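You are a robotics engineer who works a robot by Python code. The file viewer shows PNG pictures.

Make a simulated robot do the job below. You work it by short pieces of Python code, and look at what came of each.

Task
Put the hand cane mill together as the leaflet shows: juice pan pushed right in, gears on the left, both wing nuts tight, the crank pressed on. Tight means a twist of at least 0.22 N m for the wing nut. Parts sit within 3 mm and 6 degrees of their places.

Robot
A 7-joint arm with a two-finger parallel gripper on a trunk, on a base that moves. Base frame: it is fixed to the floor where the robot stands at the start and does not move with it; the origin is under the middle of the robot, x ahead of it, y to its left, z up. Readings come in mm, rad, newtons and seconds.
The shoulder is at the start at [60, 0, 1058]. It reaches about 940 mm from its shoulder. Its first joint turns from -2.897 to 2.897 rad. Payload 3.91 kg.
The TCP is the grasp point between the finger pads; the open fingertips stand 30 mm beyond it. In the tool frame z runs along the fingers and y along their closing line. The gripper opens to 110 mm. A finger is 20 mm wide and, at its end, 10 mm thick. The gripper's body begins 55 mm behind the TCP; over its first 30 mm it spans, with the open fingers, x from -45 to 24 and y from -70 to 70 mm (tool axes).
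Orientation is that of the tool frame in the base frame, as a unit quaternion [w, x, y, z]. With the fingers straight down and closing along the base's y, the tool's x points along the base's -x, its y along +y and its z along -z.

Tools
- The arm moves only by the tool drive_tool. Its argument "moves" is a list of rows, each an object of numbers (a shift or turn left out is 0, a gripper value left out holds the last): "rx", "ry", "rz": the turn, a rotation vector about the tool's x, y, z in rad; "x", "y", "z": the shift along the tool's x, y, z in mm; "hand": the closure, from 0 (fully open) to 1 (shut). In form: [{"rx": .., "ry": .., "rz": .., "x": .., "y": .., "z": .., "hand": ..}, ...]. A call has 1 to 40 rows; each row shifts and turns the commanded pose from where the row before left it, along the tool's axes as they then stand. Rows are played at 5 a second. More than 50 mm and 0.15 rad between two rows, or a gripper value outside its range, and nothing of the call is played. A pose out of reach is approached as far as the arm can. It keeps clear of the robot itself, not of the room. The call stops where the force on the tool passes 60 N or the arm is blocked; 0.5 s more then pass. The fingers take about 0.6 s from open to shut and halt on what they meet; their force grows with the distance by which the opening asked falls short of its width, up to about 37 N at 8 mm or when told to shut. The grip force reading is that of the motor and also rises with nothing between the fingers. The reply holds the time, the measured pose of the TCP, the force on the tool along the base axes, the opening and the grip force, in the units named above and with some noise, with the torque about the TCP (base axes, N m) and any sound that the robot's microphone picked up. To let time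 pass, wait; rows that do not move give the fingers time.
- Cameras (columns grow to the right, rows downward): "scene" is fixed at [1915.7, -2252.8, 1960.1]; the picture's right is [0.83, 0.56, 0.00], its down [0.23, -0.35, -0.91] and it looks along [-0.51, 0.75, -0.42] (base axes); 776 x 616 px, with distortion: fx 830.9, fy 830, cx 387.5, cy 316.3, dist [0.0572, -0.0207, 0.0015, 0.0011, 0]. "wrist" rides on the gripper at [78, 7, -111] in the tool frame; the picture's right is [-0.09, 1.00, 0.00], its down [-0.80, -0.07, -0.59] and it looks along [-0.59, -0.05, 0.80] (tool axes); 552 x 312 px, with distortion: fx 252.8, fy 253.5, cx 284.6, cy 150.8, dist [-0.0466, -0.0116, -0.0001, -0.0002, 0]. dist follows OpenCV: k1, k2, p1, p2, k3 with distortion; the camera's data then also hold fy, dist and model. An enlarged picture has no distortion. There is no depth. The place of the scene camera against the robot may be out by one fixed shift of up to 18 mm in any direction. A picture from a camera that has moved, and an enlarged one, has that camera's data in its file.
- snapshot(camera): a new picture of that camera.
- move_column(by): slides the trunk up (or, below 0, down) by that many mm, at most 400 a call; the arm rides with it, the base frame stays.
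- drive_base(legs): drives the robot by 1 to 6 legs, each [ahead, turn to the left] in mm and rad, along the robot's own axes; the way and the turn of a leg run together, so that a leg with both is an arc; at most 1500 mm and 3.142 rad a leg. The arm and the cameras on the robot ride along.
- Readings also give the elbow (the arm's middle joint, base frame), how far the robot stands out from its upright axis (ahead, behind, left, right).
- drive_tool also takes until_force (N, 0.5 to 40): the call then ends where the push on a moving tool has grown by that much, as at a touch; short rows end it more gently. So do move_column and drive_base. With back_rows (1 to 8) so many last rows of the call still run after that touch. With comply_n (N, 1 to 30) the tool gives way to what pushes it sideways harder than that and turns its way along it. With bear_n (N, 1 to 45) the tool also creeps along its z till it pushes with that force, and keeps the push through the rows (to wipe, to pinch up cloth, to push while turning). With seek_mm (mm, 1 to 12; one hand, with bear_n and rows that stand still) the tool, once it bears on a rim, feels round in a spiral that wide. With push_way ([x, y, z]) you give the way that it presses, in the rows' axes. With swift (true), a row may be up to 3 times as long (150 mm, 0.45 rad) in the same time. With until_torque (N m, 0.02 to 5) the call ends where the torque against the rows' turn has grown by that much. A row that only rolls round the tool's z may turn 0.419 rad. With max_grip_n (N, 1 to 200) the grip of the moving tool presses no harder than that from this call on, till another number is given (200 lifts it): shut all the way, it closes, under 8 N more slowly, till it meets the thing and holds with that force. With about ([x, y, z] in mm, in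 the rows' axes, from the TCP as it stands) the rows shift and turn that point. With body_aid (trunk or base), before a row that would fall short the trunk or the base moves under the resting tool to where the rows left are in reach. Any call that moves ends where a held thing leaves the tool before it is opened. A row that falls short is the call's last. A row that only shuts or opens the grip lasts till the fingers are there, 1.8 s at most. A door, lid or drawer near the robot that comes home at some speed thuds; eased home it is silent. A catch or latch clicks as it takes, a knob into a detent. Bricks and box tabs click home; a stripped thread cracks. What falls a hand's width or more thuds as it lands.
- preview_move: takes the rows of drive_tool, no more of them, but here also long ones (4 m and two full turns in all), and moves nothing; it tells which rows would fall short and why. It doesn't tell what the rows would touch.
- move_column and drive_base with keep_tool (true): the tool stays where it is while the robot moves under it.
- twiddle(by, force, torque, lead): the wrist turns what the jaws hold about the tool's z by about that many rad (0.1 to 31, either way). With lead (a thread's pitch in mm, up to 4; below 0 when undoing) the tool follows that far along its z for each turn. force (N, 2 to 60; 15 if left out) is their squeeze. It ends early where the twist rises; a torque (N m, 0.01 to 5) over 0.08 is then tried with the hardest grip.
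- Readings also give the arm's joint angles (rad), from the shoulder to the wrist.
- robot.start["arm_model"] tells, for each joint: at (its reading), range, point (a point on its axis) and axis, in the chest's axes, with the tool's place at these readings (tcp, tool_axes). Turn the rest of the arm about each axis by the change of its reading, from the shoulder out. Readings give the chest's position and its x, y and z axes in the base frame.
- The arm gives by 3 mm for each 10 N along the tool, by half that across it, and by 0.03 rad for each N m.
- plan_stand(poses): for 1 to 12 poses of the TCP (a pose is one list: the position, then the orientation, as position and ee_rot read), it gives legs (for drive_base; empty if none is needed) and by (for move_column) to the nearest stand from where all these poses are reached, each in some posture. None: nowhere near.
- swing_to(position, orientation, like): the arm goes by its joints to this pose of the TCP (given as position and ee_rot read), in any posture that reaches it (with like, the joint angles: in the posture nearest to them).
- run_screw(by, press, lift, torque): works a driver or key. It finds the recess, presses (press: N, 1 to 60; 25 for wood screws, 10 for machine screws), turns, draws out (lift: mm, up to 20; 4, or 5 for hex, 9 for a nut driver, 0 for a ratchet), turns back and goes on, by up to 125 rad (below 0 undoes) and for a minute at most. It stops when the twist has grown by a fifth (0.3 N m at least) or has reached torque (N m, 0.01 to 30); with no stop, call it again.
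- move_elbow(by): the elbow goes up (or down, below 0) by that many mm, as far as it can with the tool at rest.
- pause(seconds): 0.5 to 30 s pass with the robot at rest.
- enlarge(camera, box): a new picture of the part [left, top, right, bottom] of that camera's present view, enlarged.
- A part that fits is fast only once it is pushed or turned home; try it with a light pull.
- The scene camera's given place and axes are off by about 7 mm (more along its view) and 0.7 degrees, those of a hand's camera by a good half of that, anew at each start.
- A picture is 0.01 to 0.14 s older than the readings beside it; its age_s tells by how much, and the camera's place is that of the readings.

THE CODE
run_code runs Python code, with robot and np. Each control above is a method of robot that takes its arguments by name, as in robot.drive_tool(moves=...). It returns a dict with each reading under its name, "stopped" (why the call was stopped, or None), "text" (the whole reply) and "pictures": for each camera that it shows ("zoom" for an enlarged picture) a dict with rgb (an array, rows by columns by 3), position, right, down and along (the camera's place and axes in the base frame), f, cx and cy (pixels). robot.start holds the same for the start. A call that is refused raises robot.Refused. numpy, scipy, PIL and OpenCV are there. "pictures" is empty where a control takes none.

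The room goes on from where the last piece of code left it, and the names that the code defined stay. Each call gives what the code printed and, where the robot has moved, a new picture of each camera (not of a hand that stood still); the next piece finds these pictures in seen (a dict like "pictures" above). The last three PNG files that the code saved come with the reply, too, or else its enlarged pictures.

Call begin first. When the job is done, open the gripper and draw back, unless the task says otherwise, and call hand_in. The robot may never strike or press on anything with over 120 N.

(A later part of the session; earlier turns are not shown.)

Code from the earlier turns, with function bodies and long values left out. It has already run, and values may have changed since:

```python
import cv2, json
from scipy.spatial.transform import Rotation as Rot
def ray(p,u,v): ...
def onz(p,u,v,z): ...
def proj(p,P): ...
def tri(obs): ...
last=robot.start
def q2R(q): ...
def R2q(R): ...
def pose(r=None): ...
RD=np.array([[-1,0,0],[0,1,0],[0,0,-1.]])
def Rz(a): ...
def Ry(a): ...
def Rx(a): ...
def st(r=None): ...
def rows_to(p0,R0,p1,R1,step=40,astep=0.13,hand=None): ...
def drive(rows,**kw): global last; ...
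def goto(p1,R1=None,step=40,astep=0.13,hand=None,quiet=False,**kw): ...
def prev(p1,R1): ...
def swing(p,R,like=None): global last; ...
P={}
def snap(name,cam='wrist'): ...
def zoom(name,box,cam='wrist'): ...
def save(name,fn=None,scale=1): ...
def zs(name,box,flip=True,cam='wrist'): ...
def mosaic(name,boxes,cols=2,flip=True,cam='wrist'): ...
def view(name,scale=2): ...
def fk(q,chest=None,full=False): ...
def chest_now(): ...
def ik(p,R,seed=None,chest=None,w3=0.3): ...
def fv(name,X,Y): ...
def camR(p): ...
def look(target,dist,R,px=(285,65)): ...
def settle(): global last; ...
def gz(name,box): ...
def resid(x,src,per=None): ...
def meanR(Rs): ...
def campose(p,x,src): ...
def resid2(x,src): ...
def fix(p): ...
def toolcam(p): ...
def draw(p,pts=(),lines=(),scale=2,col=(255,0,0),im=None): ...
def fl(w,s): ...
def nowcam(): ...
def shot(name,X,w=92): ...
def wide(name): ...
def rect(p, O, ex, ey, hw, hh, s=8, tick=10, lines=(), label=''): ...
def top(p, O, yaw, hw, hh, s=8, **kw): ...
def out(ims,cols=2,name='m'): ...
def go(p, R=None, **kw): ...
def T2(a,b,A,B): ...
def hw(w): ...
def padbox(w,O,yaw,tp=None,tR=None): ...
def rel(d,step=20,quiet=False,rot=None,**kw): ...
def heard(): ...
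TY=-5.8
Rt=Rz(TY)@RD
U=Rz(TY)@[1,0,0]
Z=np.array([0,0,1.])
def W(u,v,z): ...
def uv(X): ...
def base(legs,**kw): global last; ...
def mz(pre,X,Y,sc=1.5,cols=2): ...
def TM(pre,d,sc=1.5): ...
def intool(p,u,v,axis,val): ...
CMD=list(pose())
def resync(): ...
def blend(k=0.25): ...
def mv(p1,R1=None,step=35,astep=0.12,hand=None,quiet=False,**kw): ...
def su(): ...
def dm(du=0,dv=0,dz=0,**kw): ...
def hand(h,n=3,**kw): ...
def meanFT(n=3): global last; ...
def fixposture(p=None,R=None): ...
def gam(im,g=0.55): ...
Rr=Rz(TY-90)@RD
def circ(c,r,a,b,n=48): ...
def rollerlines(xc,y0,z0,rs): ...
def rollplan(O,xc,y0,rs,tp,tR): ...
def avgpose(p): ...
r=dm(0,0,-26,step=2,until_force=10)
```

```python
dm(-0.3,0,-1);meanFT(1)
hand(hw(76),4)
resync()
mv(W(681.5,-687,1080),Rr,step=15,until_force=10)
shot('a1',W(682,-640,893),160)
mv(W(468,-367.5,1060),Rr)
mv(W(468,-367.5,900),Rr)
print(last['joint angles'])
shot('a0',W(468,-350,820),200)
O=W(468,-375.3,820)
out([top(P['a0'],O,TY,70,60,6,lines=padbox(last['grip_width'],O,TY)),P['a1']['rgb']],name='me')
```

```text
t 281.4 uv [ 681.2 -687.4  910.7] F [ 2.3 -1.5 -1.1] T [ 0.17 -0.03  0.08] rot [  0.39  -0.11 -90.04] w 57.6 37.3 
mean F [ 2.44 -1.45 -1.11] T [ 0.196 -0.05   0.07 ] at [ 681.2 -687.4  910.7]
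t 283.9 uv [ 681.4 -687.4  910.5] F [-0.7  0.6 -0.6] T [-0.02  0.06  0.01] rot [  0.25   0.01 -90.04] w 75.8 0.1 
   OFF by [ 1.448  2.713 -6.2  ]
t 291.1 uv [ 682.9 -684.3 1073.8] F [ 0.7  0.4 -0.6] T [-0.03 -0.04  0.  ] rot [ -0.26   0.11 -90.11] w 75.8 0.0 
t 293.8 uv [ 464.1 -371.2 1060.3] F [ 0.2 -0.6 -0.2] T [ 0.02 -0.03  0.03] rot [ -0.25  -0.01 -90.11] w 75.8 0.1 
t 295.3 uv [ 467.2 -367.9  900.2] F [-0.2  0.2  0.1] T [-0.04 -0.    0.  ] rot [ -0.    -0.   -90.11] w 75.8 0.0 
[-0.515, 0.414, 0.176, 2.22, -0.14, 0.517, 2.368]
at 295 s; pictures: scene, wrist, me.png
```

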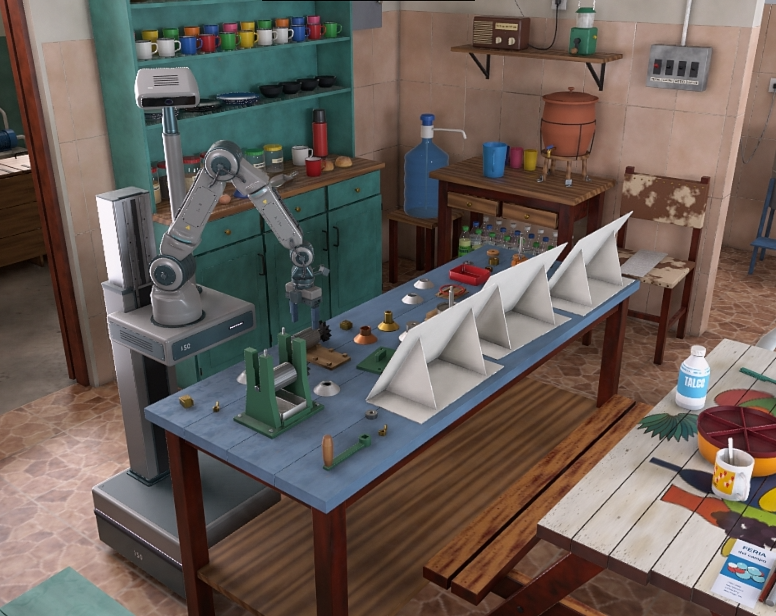

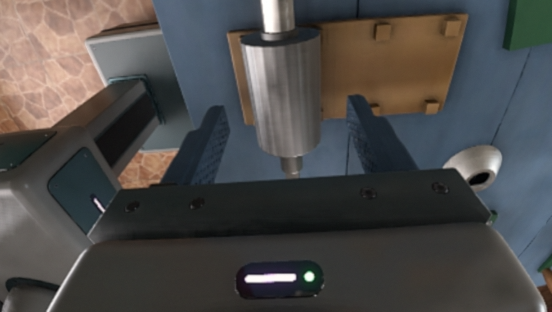

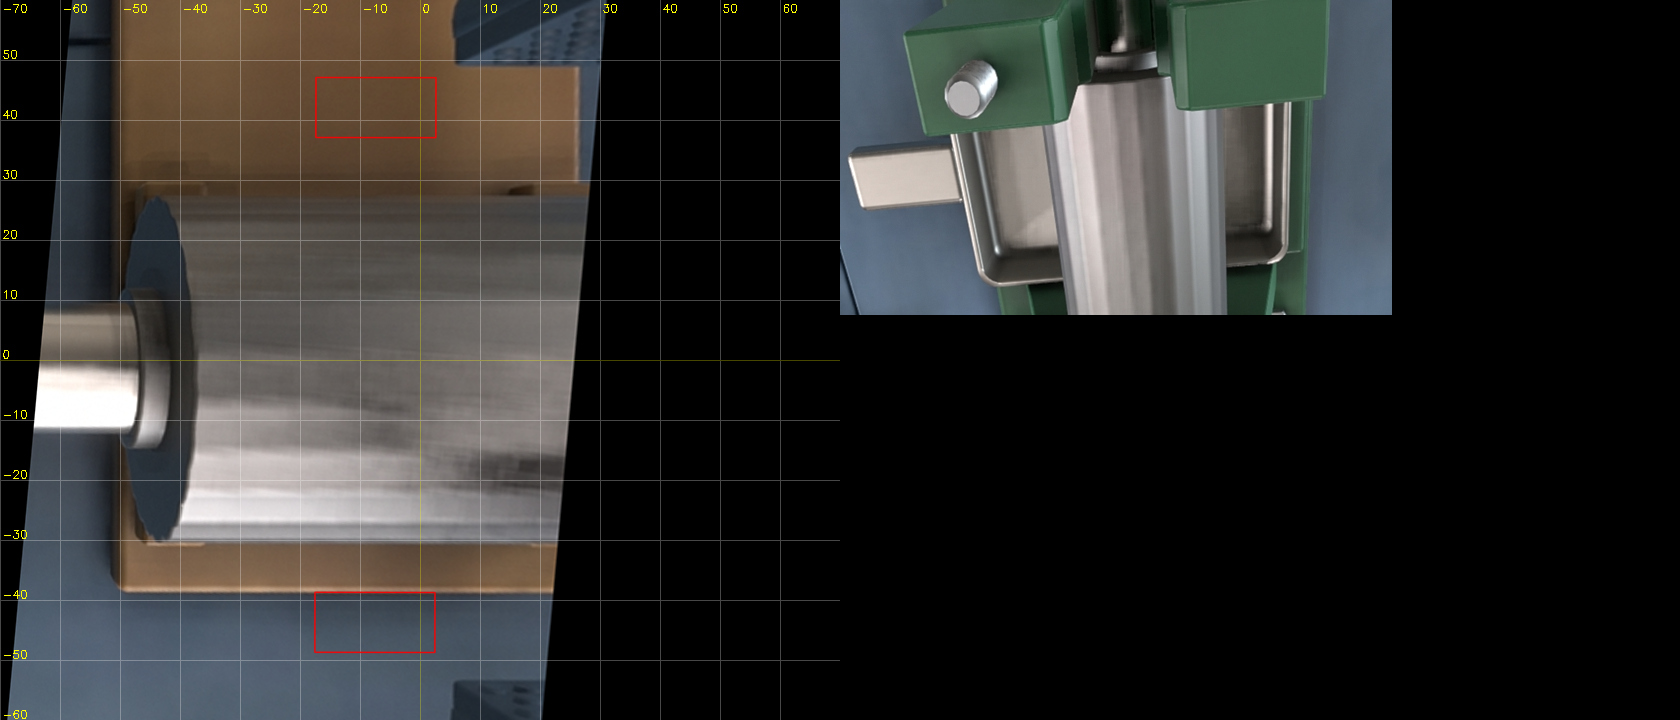

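```python
mv(W(520,-400,1050),Rr)
R=Rz(TY-90)@Ry(-35)@RD;T=W(682,-603,893);pp=look(T,300,R);print(uv(pp))
mv(pp,R);shot('a2',T,130);print(last['joint angles'])
out([gam(rect(P['a2'],T,U,Z,45,45,7)),P['a2']['rgb']],name='mf')
```

```text
t 296.8 uv [ 517.9 -402.3 1051.5] F [-0.4 -0.1 -0.1] T [0.01 0.   0.01] rot [ -0.    -0.   -90.11] w 75.8 0.0 
[ 682.576 -492.351 1028.55 ]
t 298.5 uv [ 680.6 -495.5 1029.4] F [ 0.  -0.2 -0.6] T [0.02 0.   0.03] rot [-27.4  -27.46 -87.  ] w 75.8 0.1 
[-0.447, 0.616, -0.033, 1.497, -0.552, 1.342, 2.204]
at 298 s; pictures: scene, wrist, mf.png
```

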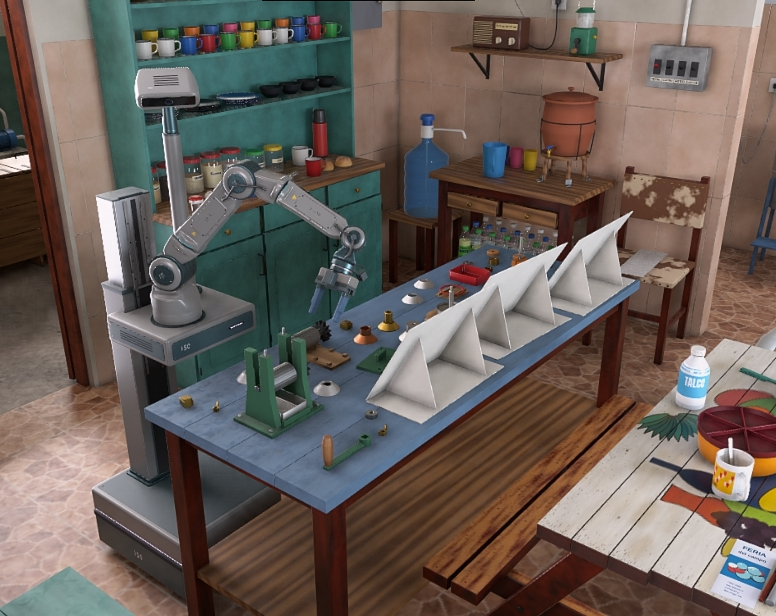

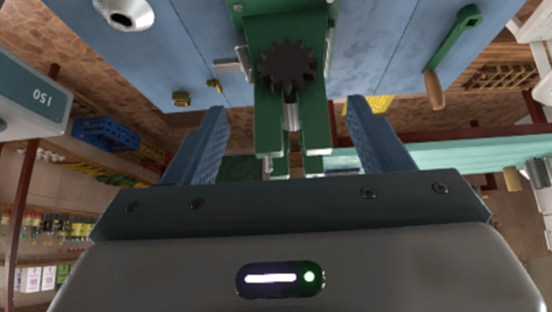

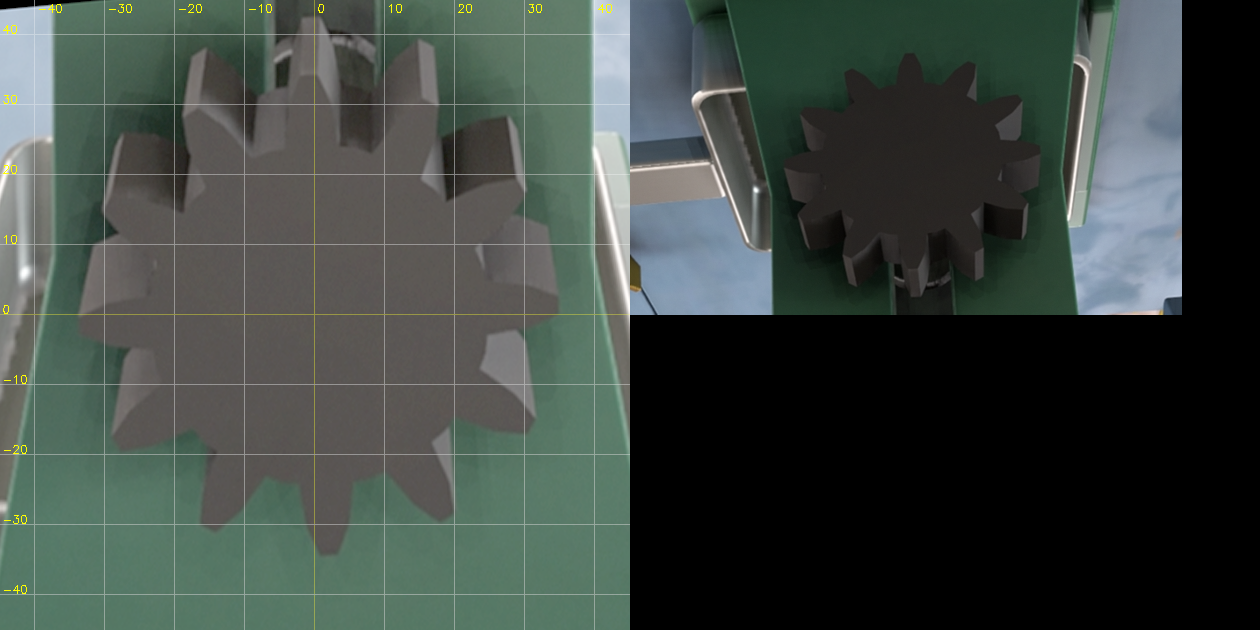

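```python
mv(W(520,-400,1030),Rr)
mv(W(467,-369,960),Rr)
mv(W(467,-369,890),Rr)
r=mv(W(466.8,-369,836),Rr,step=10,until_force=6)
if not r['stopped']:
    hand(1,4);meanFT(1)
    dm(0,0,25,step=5);meanFT(2)
    mv(W(467,-369,1085),Rr,step=25)
    mv(W(682,-687,1085),Rr,step=25)
    print(last['joint angles'])
    shot('g3',pose()[0]+W(0,42,-18),130)
    out([draw(toolcam(P['g3']),lines=rollerlines(42,0.5,18,10.2))],1,name='mb')
```

```text
t 300.1 uv [ 524.2 -397.3 1027.9] F [0.3 0.3 0.4] T [-0.02 -0.    0.01] rot [  0.13  -0.12 -89.88] w 75.8 0.0 
t 301.2 uv [ 469.2 -365.4  959.2] F [0.3 0.1 0.3] T [ 0.02 -0.02 -0.02] rot [  0.13  -0.12 -89.88] w 75.8 0.1 
t 302.0 uv [ 468.  -366.9  889.6] F [-0.3  0.8 -0.5] T [0.   0.   0.01] rot [  0.     0.   -89.79] w 75.8 0.1 
t 304.6 uv [ 467.5 -368.9  836.5] F [-0.1 -0.5  0. ] T [-0.05  0.    0.01] rot [  0.     0.   -89.79] w 75.8 0.0 
t 305.7 uv [ 467.8 -368.8  836.5] F [1.9 2.  1.4] T [-0.2  -0.06 -0.02] rot [  0.14  -0.25 -89.79] w 57.6 36.7 
mean F [2.55 1.7  0.33] T [ 0.106 -0.05   0.   ] at [ 467.7 -368.8  836.5]
t 307.8 uv [ 465.5 -369.4  859.6] F [ -0.9   1.2 -13.9] T [-0.03 -0.01  0.01] rot [  0.     0.   -89.71] w 57.6 37.2 
mean F [ -0.08   0.04 -14.  ] T [-0.01   0.004 -0.01 ] at [ 465.5 -369.3  859.5]
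t 311.2 uv [ 464.7 -367.4 1086.4] F [  0.5   0.3 -13.3] T [ 0.   -0.02 -0.01] rot [  0.     0.   -89.71] w 57.6 36.7 
t 315.6 uv [ 680.1 -691.4 1083. ] F [ -0.4  -0.  -14.8] T [-0.01  0.01  0.01] rot [ -0.13  -0.01 -90.2 ] w 57.6 37.4 
[0.08, 0.412, -0.098, 1.56, 0.04, 1.171, 1.386]
at 316 s; pictures: scene, wrist, mb.png
```

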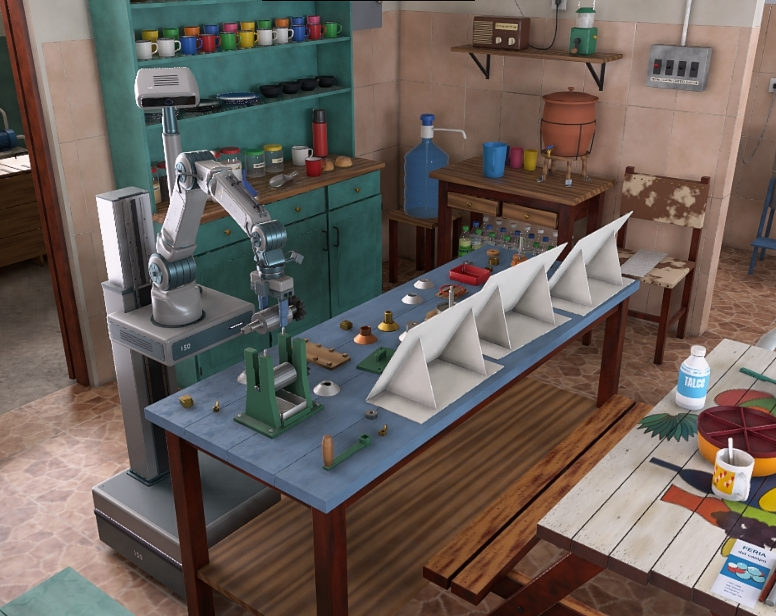

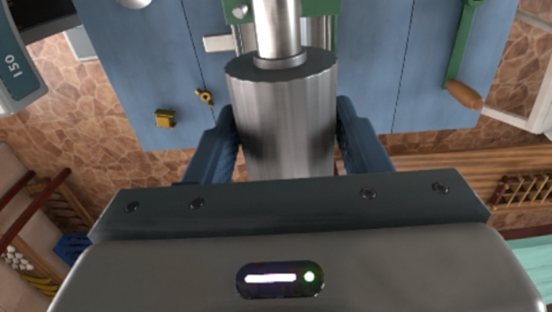

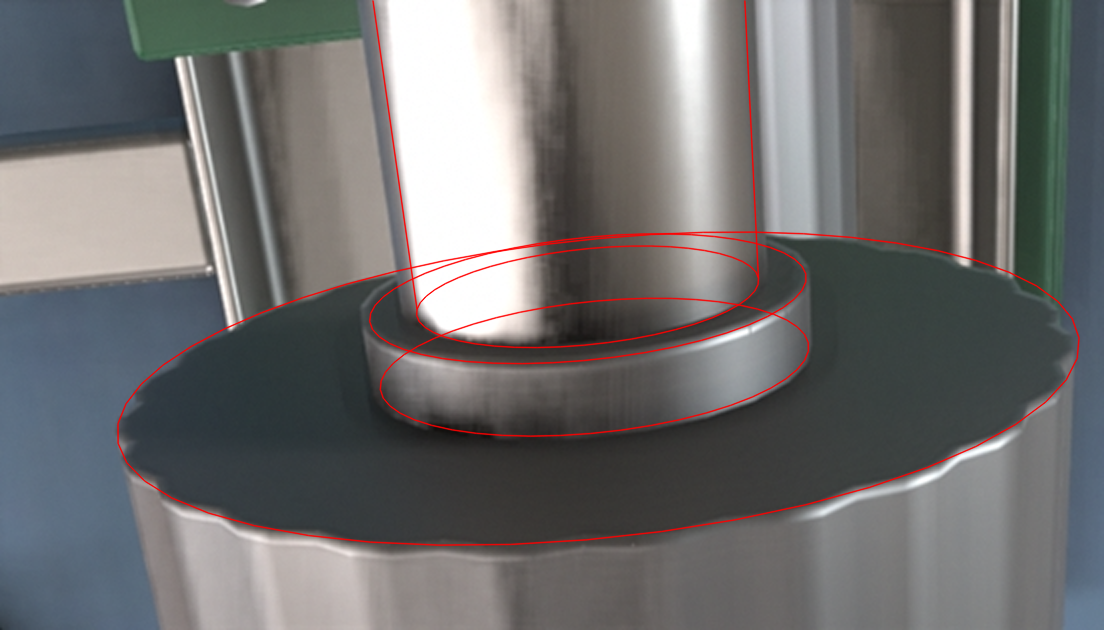

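```python
r=mv(W(682,-687.5,1027),Rr,step=10,until_force=6)
shot('g4',W(682,-640,995),140)
p=P['g4'];O=W(682,-644,992);print(uv(avgpose(p)[0]))
out([top(p,O,TY,30,45,10,tick=5,lines=rollplan(O,42.2,0.3,11,*avgpose(p))),cv2.resize(p['rgb'],None,fx=1.5,fy=1.5)],name='mc')
zs('s1',[220,290,340,390],False,'scene')
```

```text
t 318.3 uv [ 678.5 -690.8 1025.9] F [  0.5   0.2 -13.6] T [ 0.01  0.01 -0.02] rot [ -0.13  -0.01 -90.2 ] w 57.6 36.9 
[ 679.086 -689.385 1025.179]
s1 (616, 776, 3)
at 318 s; pictures: scene, wrist, mc.png, s1.png
```

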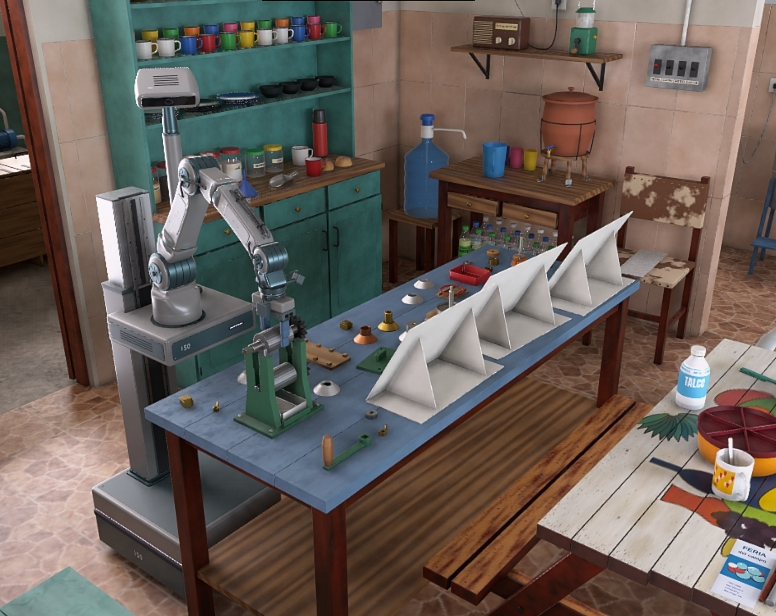

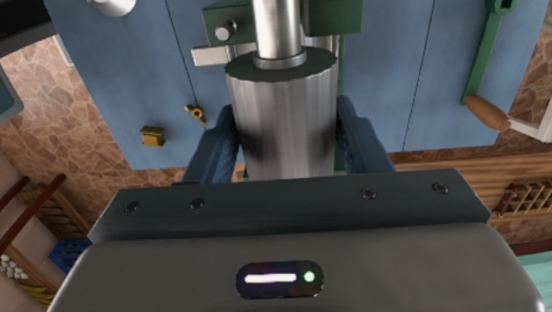

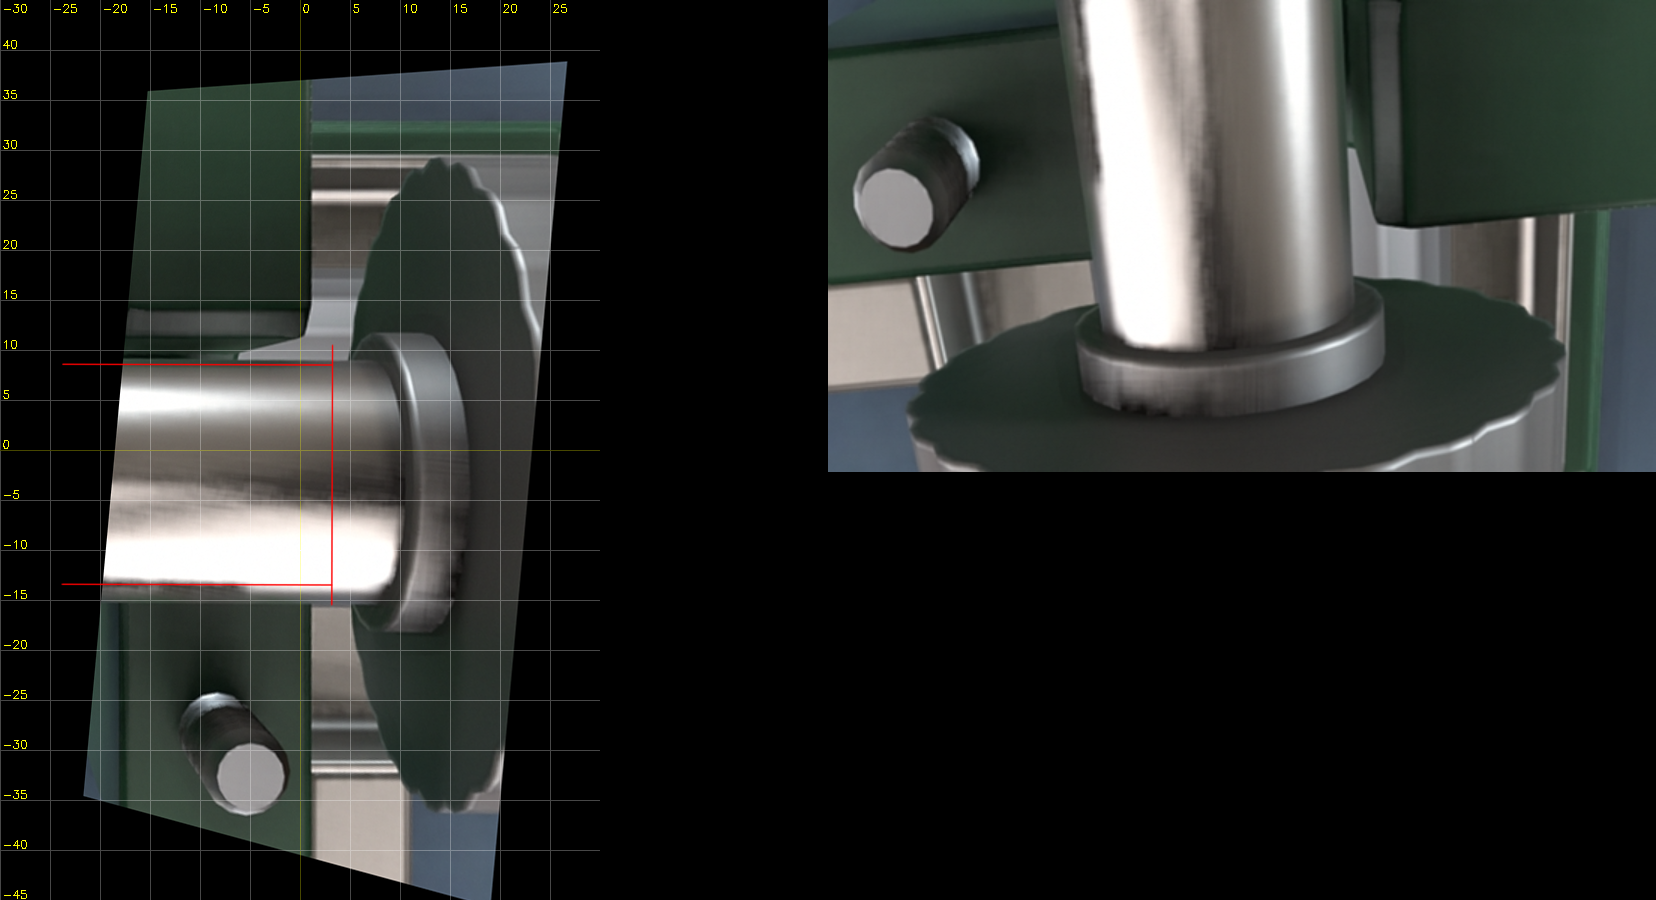

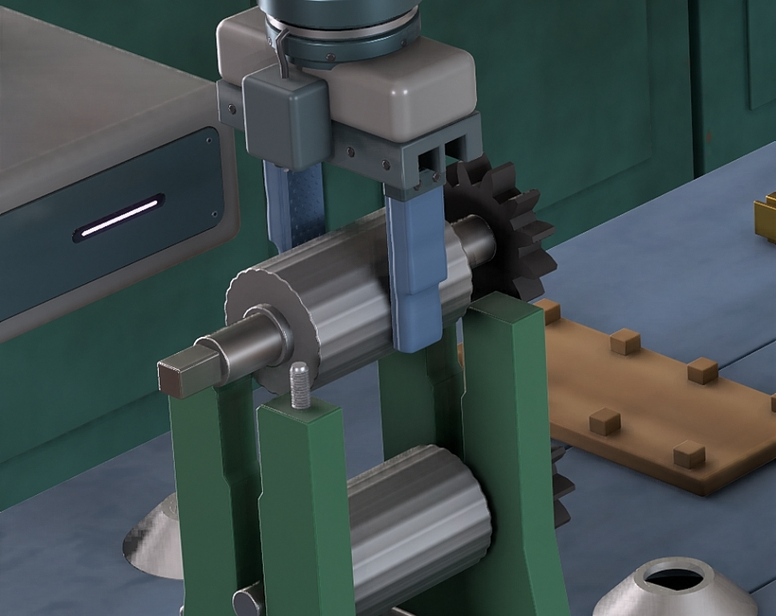

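```python
c0=CMD[0].copy()
mv(c0+W(2.3,1.0,0));c1=c0+W(2.3,1.0,0)
CMD[0]=c1.copy()
shot('g4',W(682,-640,995),140);p=P['g4'];print(uv(avgpose(p)[0]))
r=dm(0,0,-28,step=2,until_force=7);meanFT(1)
shot('g5',W(682,-640,990),160)
out([top(p,O,TY,30,45,10,tick=5,lines=rollplan(O,42.2,0.3,11,*avgpose(p))),cv2.resize(P['g5']['rgb'],None,fx=1.5,fy=1.5)],name='mc')
zs('s1',[220,290,340,390],False,'scene')
```

```text
t 318.9 uv [ 683.5 -689.1 1025.9] F [  0.4   0.2 -13.8] T [-0.02  0.03  0.  ] rot [ -0.13  -0.01 -90.2 ] w 57.6 37.2 
[ 683.126 -688.508 1026.167]
t 321.4 uv [ 680.4 -687.6 1010.7] F [ -0.6   0.  -14.2] T [ 0.   -0.02 -0.03] rot [ -0.13  -0.01 -90.2 ] w 57.6 37.2 stopped in row 10: the force on the tool changed by as much as was ask
mean F [ -0.5   -0.28 -13.91] T [-0.021  0.008  0.03 ] at [ 681.4 -688.8 1011.6]
s1 (616, 776, 3)
at 322 s; pictures: scene, wrist, mc.png, s1.png
```

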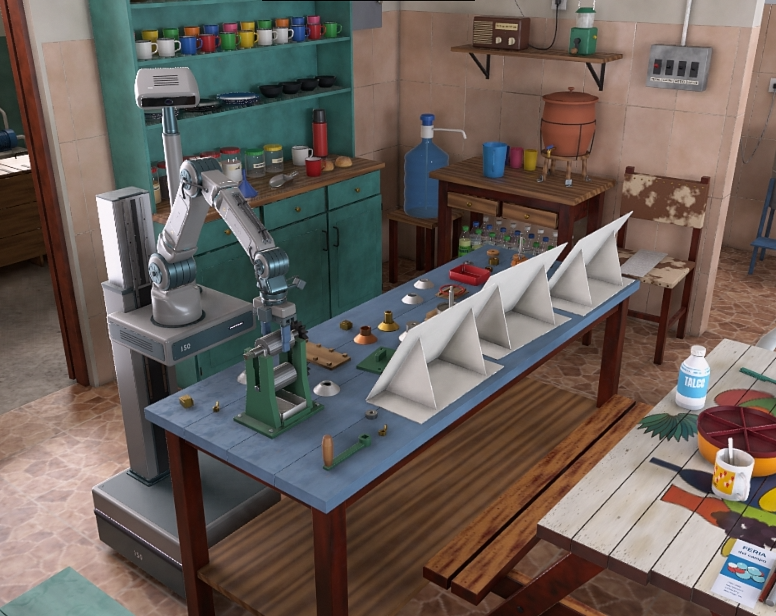

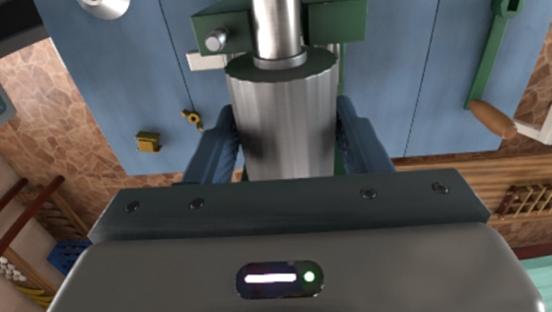

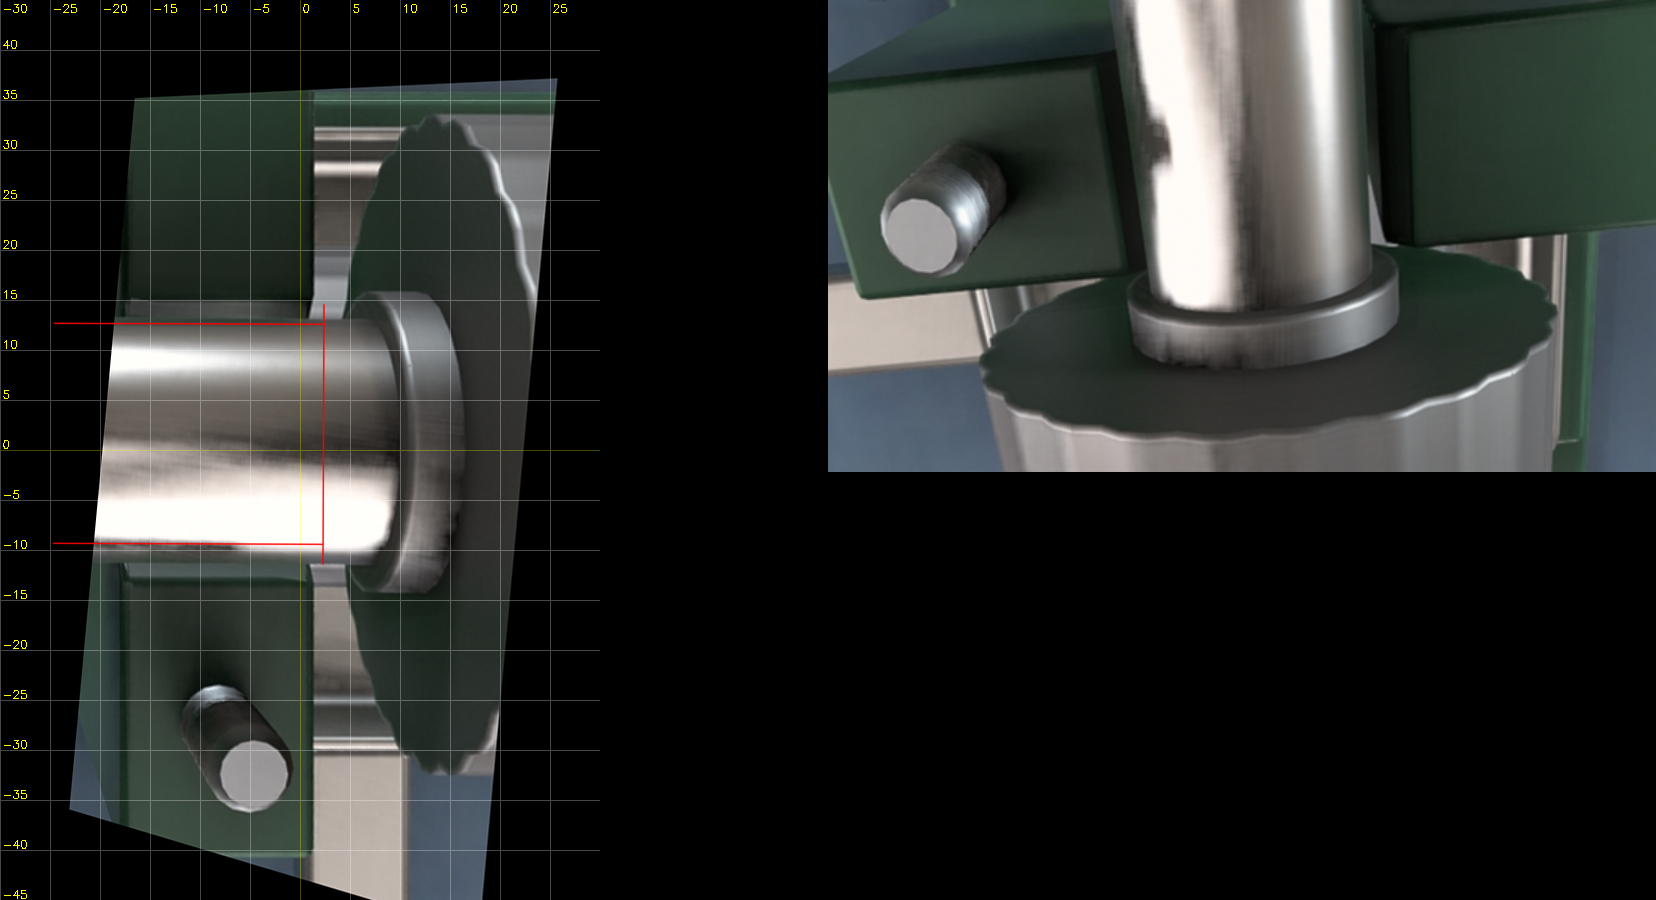

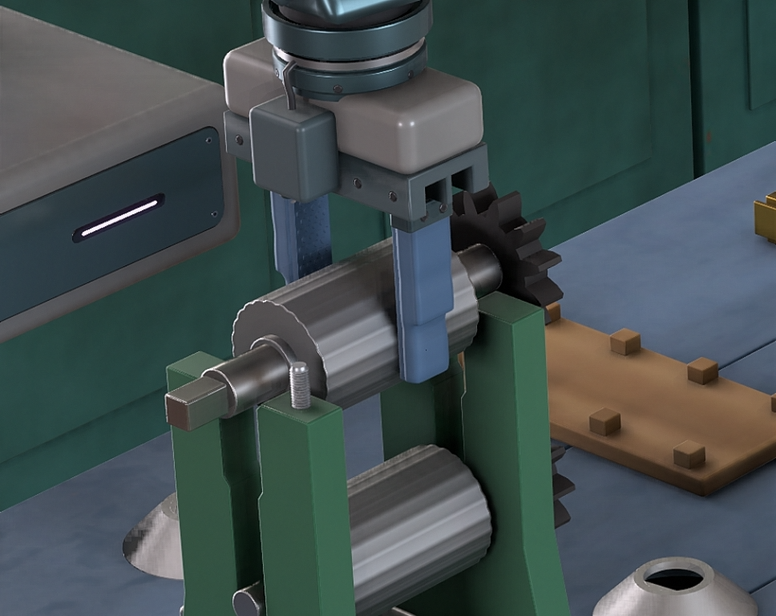

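```python
r=dm(0.3,0,-24,step=2,until_force=9);meanFT(1)
if not r['stopped']:
    r=mv(W(*uv(CMD[0])[:2],960),step=2,until_force=10);meanFT(1)
zs('s1',[220,300,340,400],False,'scene')
```

```text
t 324.8 uv [ 683.3 -689.1  987.5] F [ -0.2   0.1 -13. ] T [ 0.01 -0.03  0.01] rot [ -0.13  -0.01 -90.2 ] w 57.6 37.1 
mean F [  0.24   0.25 -14.24] T [ 0.021 -0.008  0.03 ] at [ 683.3 -689.2  987.8]
t 328.5 uv [ 682.3 -688.5  969.6] F [  1.4   0.4 -12.8] T [-0.05 -0.03  0.14] rot [ -0.12  -0.13 -89.95] w 57.6 36.8 stopped in row 13: the force on the tool changed by as much as was ask
mean F [  2.46   0.13 -13.52] T [-0.049 -0.015  0.13 ] at [ 682.3 -688.5  969.7]
s1 (616, 776, 3)
at 329 s; pictures: scene, wrist, s1.png
```

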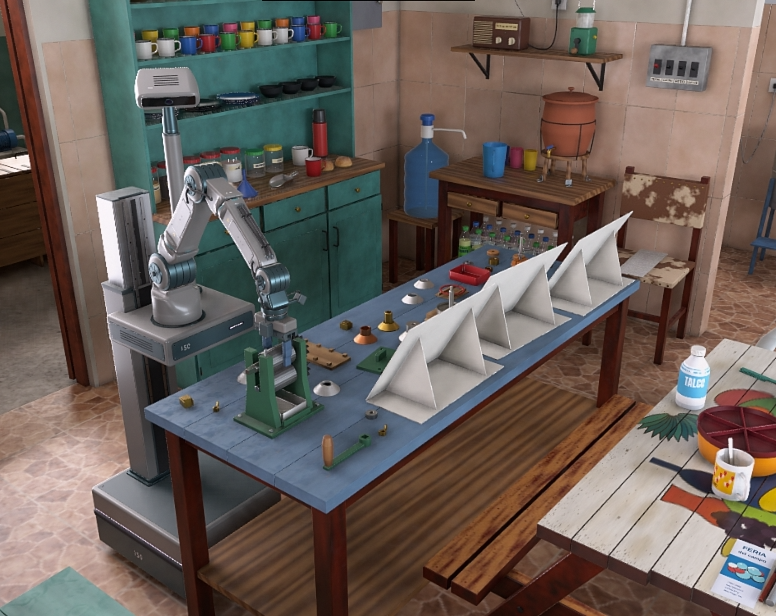

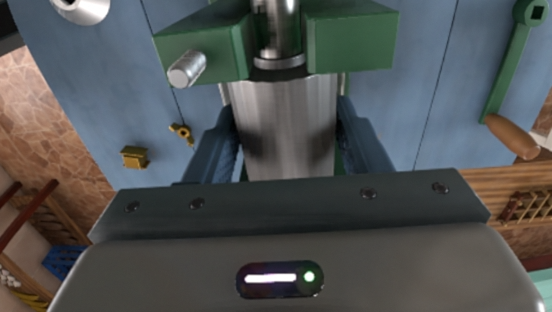

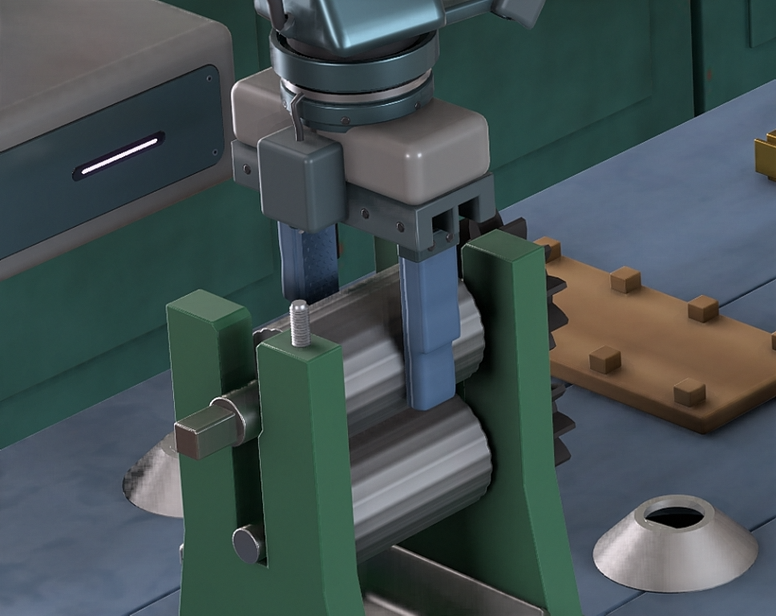

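```python
for i in range(5):
    dm(0.2,0,-1.5,quiet=True);F,T=meanFT(1)
    if F[2]>-3: break
```

```text
mean F [ 4.11  1.15 -9.14] T [-0.066 -0.047  0.12 ] at [ 682.2 -688.5  969.6]
mean F [ 1.45  1.99 -5.93] T [0.04  0.004 0.14 ] at [ 682.5 -688.8  969.3]
mean F [ 1.39  1.79 -0.51] T [ 0.043 -0.026  0.19 ] at [ 682.5 -688.8  969.3]
at 332 s; pictures: scene, wrist
```

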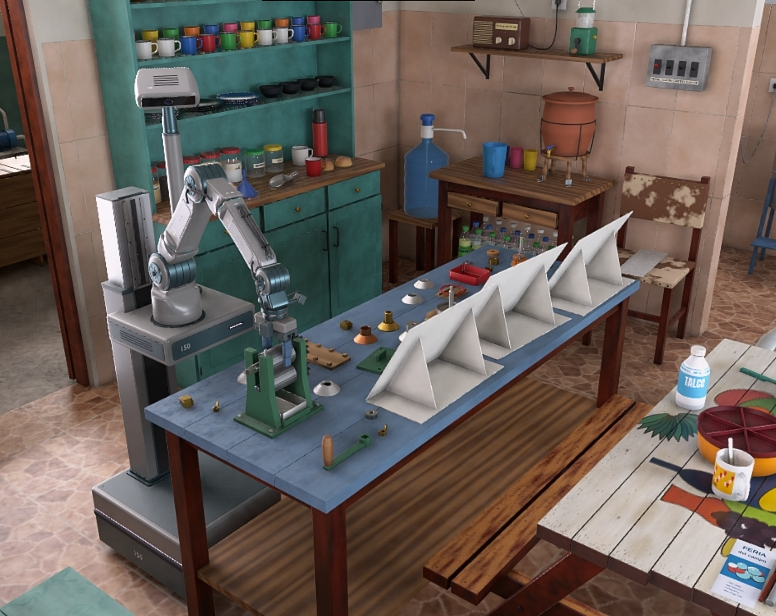

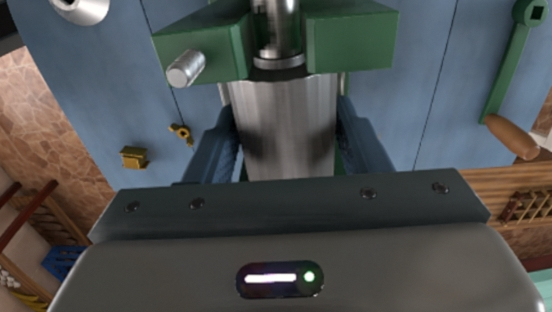

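```python
hand(hw(76),4)
resync()
mv(W(682,-688,1085),Rr,step=15,until_force=10)
mv(W(682,-560,1100),Rr)
R=Rz(TY-90)@Ry(-42)@RD;T=W(682,-603,922);pp=look(T,310,R);print(uv(pp))
mv(pp,R);shot('a2',T,190);print(last['joint angles'])
out([gam(rect(P['a2'],T,U,Z,50,80,5)),P['a2']['rgb']],name='mf')
```

```text
t 334.4 uv [ 681.6 -688.2  968.1] F [-0.   0.3  0.8] T [-0.01  0.01 -0.03] rot [ -0.25  -0.14 -90.04] w 75.5 0.1 
t 339.4 uv [ 682.2 -689.9 1082.1] F [-0.5  1.   0.2] T [ 0.04 -0.02  0.  ] rot [  0.25   0.01 -90.04] w 75.5 0.0 
t 340.7 uv [ 684.9 -562.3 1098.1] F [0.3 0.6 0.6] T [0.02 0.03 0.  ] rot [  0.13   0.01 -90.04] w 75.5 0.0 
[ 682.832 -468.025 1048.098]
t 342.6 uv [ 682.3 -466.1 1046. ] F [ 0.3 -0.2 -0.3] T [-0.03 -0.    0.02] rot [-32.74 -32.68 -85.88] w 75.5 0.1 
[-0.59, 0.677, -0.15, 1.393, -0.552, 1.461, 2.201]
at 343 s; pictures: scene, wrist, mf.png
```

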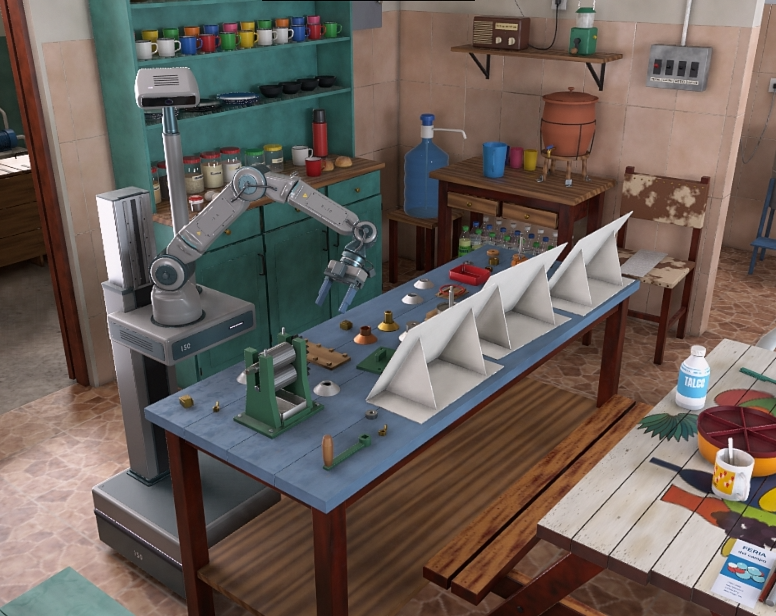

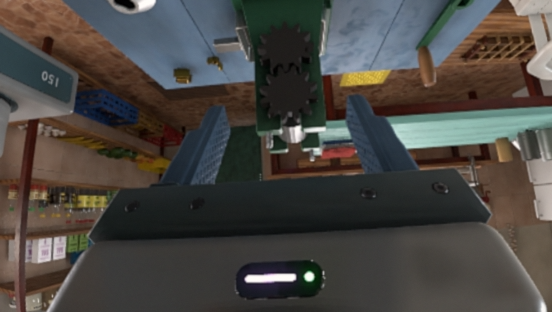

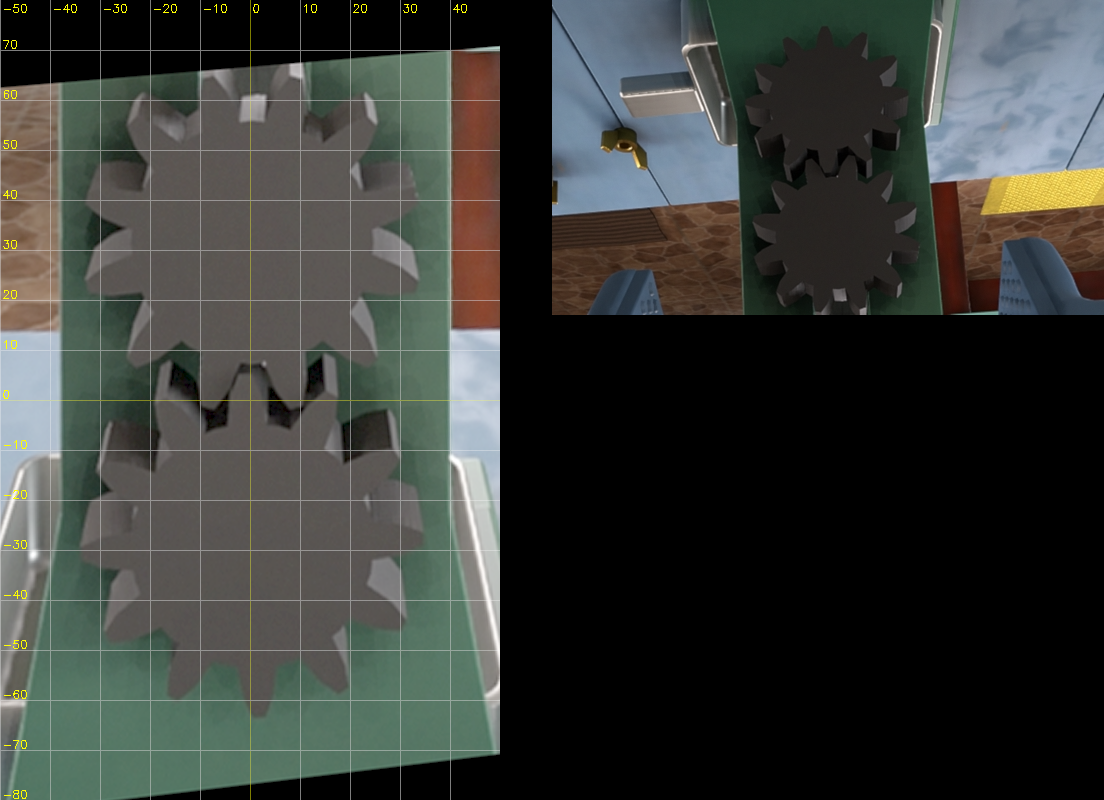

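```python
mv(W(560,-330,1060),Rz(TY-45)@RD)
BB=W(460.8,-167.3,802)
mv(BB+[0,0,150],Rt,hand=hw(42))
mv(BB+[0,0,62],Rt)
print(last['joint angles'])
shot('b3',BB,110)
out([top(P['b3'],BB,TY,40,40,9,tick=5,lines=padbox(last['grip_width'],BB,TY,*avgpose(P['b3'])))],name='mg')
```

```text
t 344.7 uv [ 559.8 -327.9 1057.4] F [-0.1 -0.  -0.1] T [ 0.    0.   -0.01] rot [  0.35   0.02 -44.87] w 75.5 0.0 
t 346.6 uv [ 464.7 -167.3  948.5] F [0.1 0.  0.2] T [ 0.04  0.   -0.02] rot [-0.22 -0.13  0.07] w 41.6 0.0 
t 347.6 uv [ 460.3 -164.1  862.7] F [-1.3 -0.3  0. ] T [-0.01 -0.01  0.  ] rot [-0.11 -0.12 -0.04] w 41.6 0.0 
[-0.737, 0.771, 0.342, 1.71, -0.365, 0.723, 1.265]
at 348 s; pictures: scene, wrist, mg.png
```

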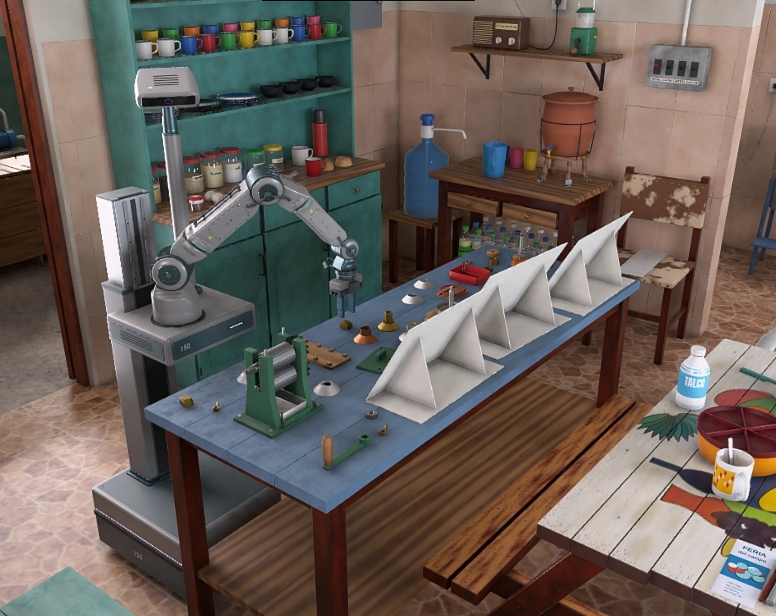

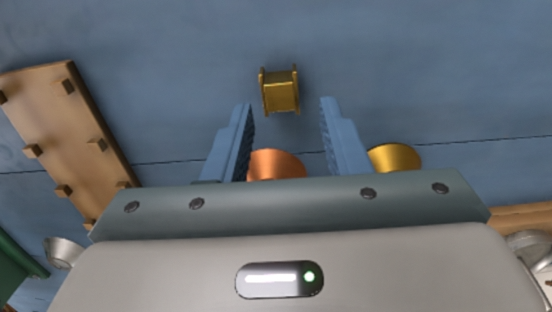

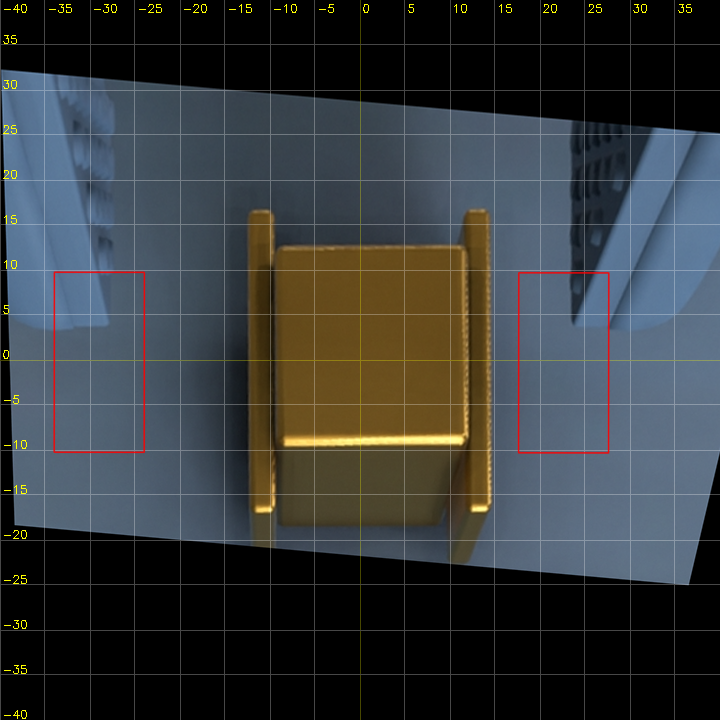

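```python
def fine(p,R=None,tol=0.9,n=3,**kw):
    p=np.array(p,float)
    if R is None: R=CMD[1]
    for i in range(n):
        p0,R0=pose();e=p-p0;er=Rot.from_matrix(R0.T@R).as_rotvec()
        if np.linalg.norm(e)<tol and np.linalg.norm(er)<0.006: break
        s=R0.T@e*0.8;er=er*0.8
        r=drive([dict(x=s[0],y=s[1],z=s[2],rx=er[0],ry=er[1],rz=er[2])],**kw)
        if r['stopped']: break
    CMD[0]=(p+pose()[0])/2;CMD[1]=R.copy();su()
G=W(460.8,-168.3,825)
mv(G+[0,0,18],Rt);fine(G+[0,0,18],Rt)
mv(G,Rt,step=6,until_force=5);fine(G,Rt)
hand(1,4,max_grip_n=25)
dm(0,0,40,step=10)
shot('g1',pose()[0]+[0,0,-32],92)
def blocklines(c):
    c=np.array(c,float);L=[]
    for s in (1,-1):
        L.append(c+np.array([[16.5,s*13.3,0],[-16.5,s*13.3,0],[-16.5,s*10.7,0],[16.5,s*10.7,0],[16.5,s*13.3,0],[16.5,s*13.3,18.5],[16.5,s*10.7,18.5],[16.5,s*10.7,0]]))
    L.append(c+np.array([[10.8,10.4,-4],[-10.8,10.4,-4],[-10.8,-10.4,-4],[10.8,-10.4,-4],[10.8,10.4,-4],[10.8,10.4,22],[10.8,-10.4,22],[10.8,-10.4,-4]]))
    return L
out([draw(toolcam(P['g1']),lines=blocklines([0,0,23]))],name='mg')
```

```text
t 348.2 uv [ 458.  -168.3  843.4] F [-0.1 -0.8 -0.4] T [ 0.02 -0.02  0.  ] rot [-0.11 -0.12 -0.04] w 41.6 0.0 
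t 349.8 uv [ 460.5 -168.2  844.3] F [-0.2 -0.3 -0.2] T [-0.01 -0.01  0.  ] rot [-0.11 -0.12 -0.16] w 41.6 0.0 
t 351.0 uv [ 461.1 -169.1  824.4] F [0.7 0.7 0.6] T [-0.02  0.04 -0.02] rot [-0.11 -0.12 -0.16] w 41.6 0.1 
t 352.7 uv [ 459.8 -166.9  826.1] F [0.  0.7 0.6] T [-0.    0.02 -0.01] rot [-0.22 -0.13 -0.04] w 41.6 0.0 
t 354.4 uv [ 460.4 -167.3  825.2] F [-0.1  0.1 -0.7] T [ 0.   -0.01 -0.03] rot [-0.22 -0.13 -0.04] w 26.6 22.1 
t 355.6 uv [ 460.9 -168.7  863.8] F [-0.5 -0.4 -1.1] T [-0.01  0.02  0.02] rot [-0.11 -0.12 -0.16] w 26.6 22.2
at 356 s; pictures: scene, wrist, mg.png
```

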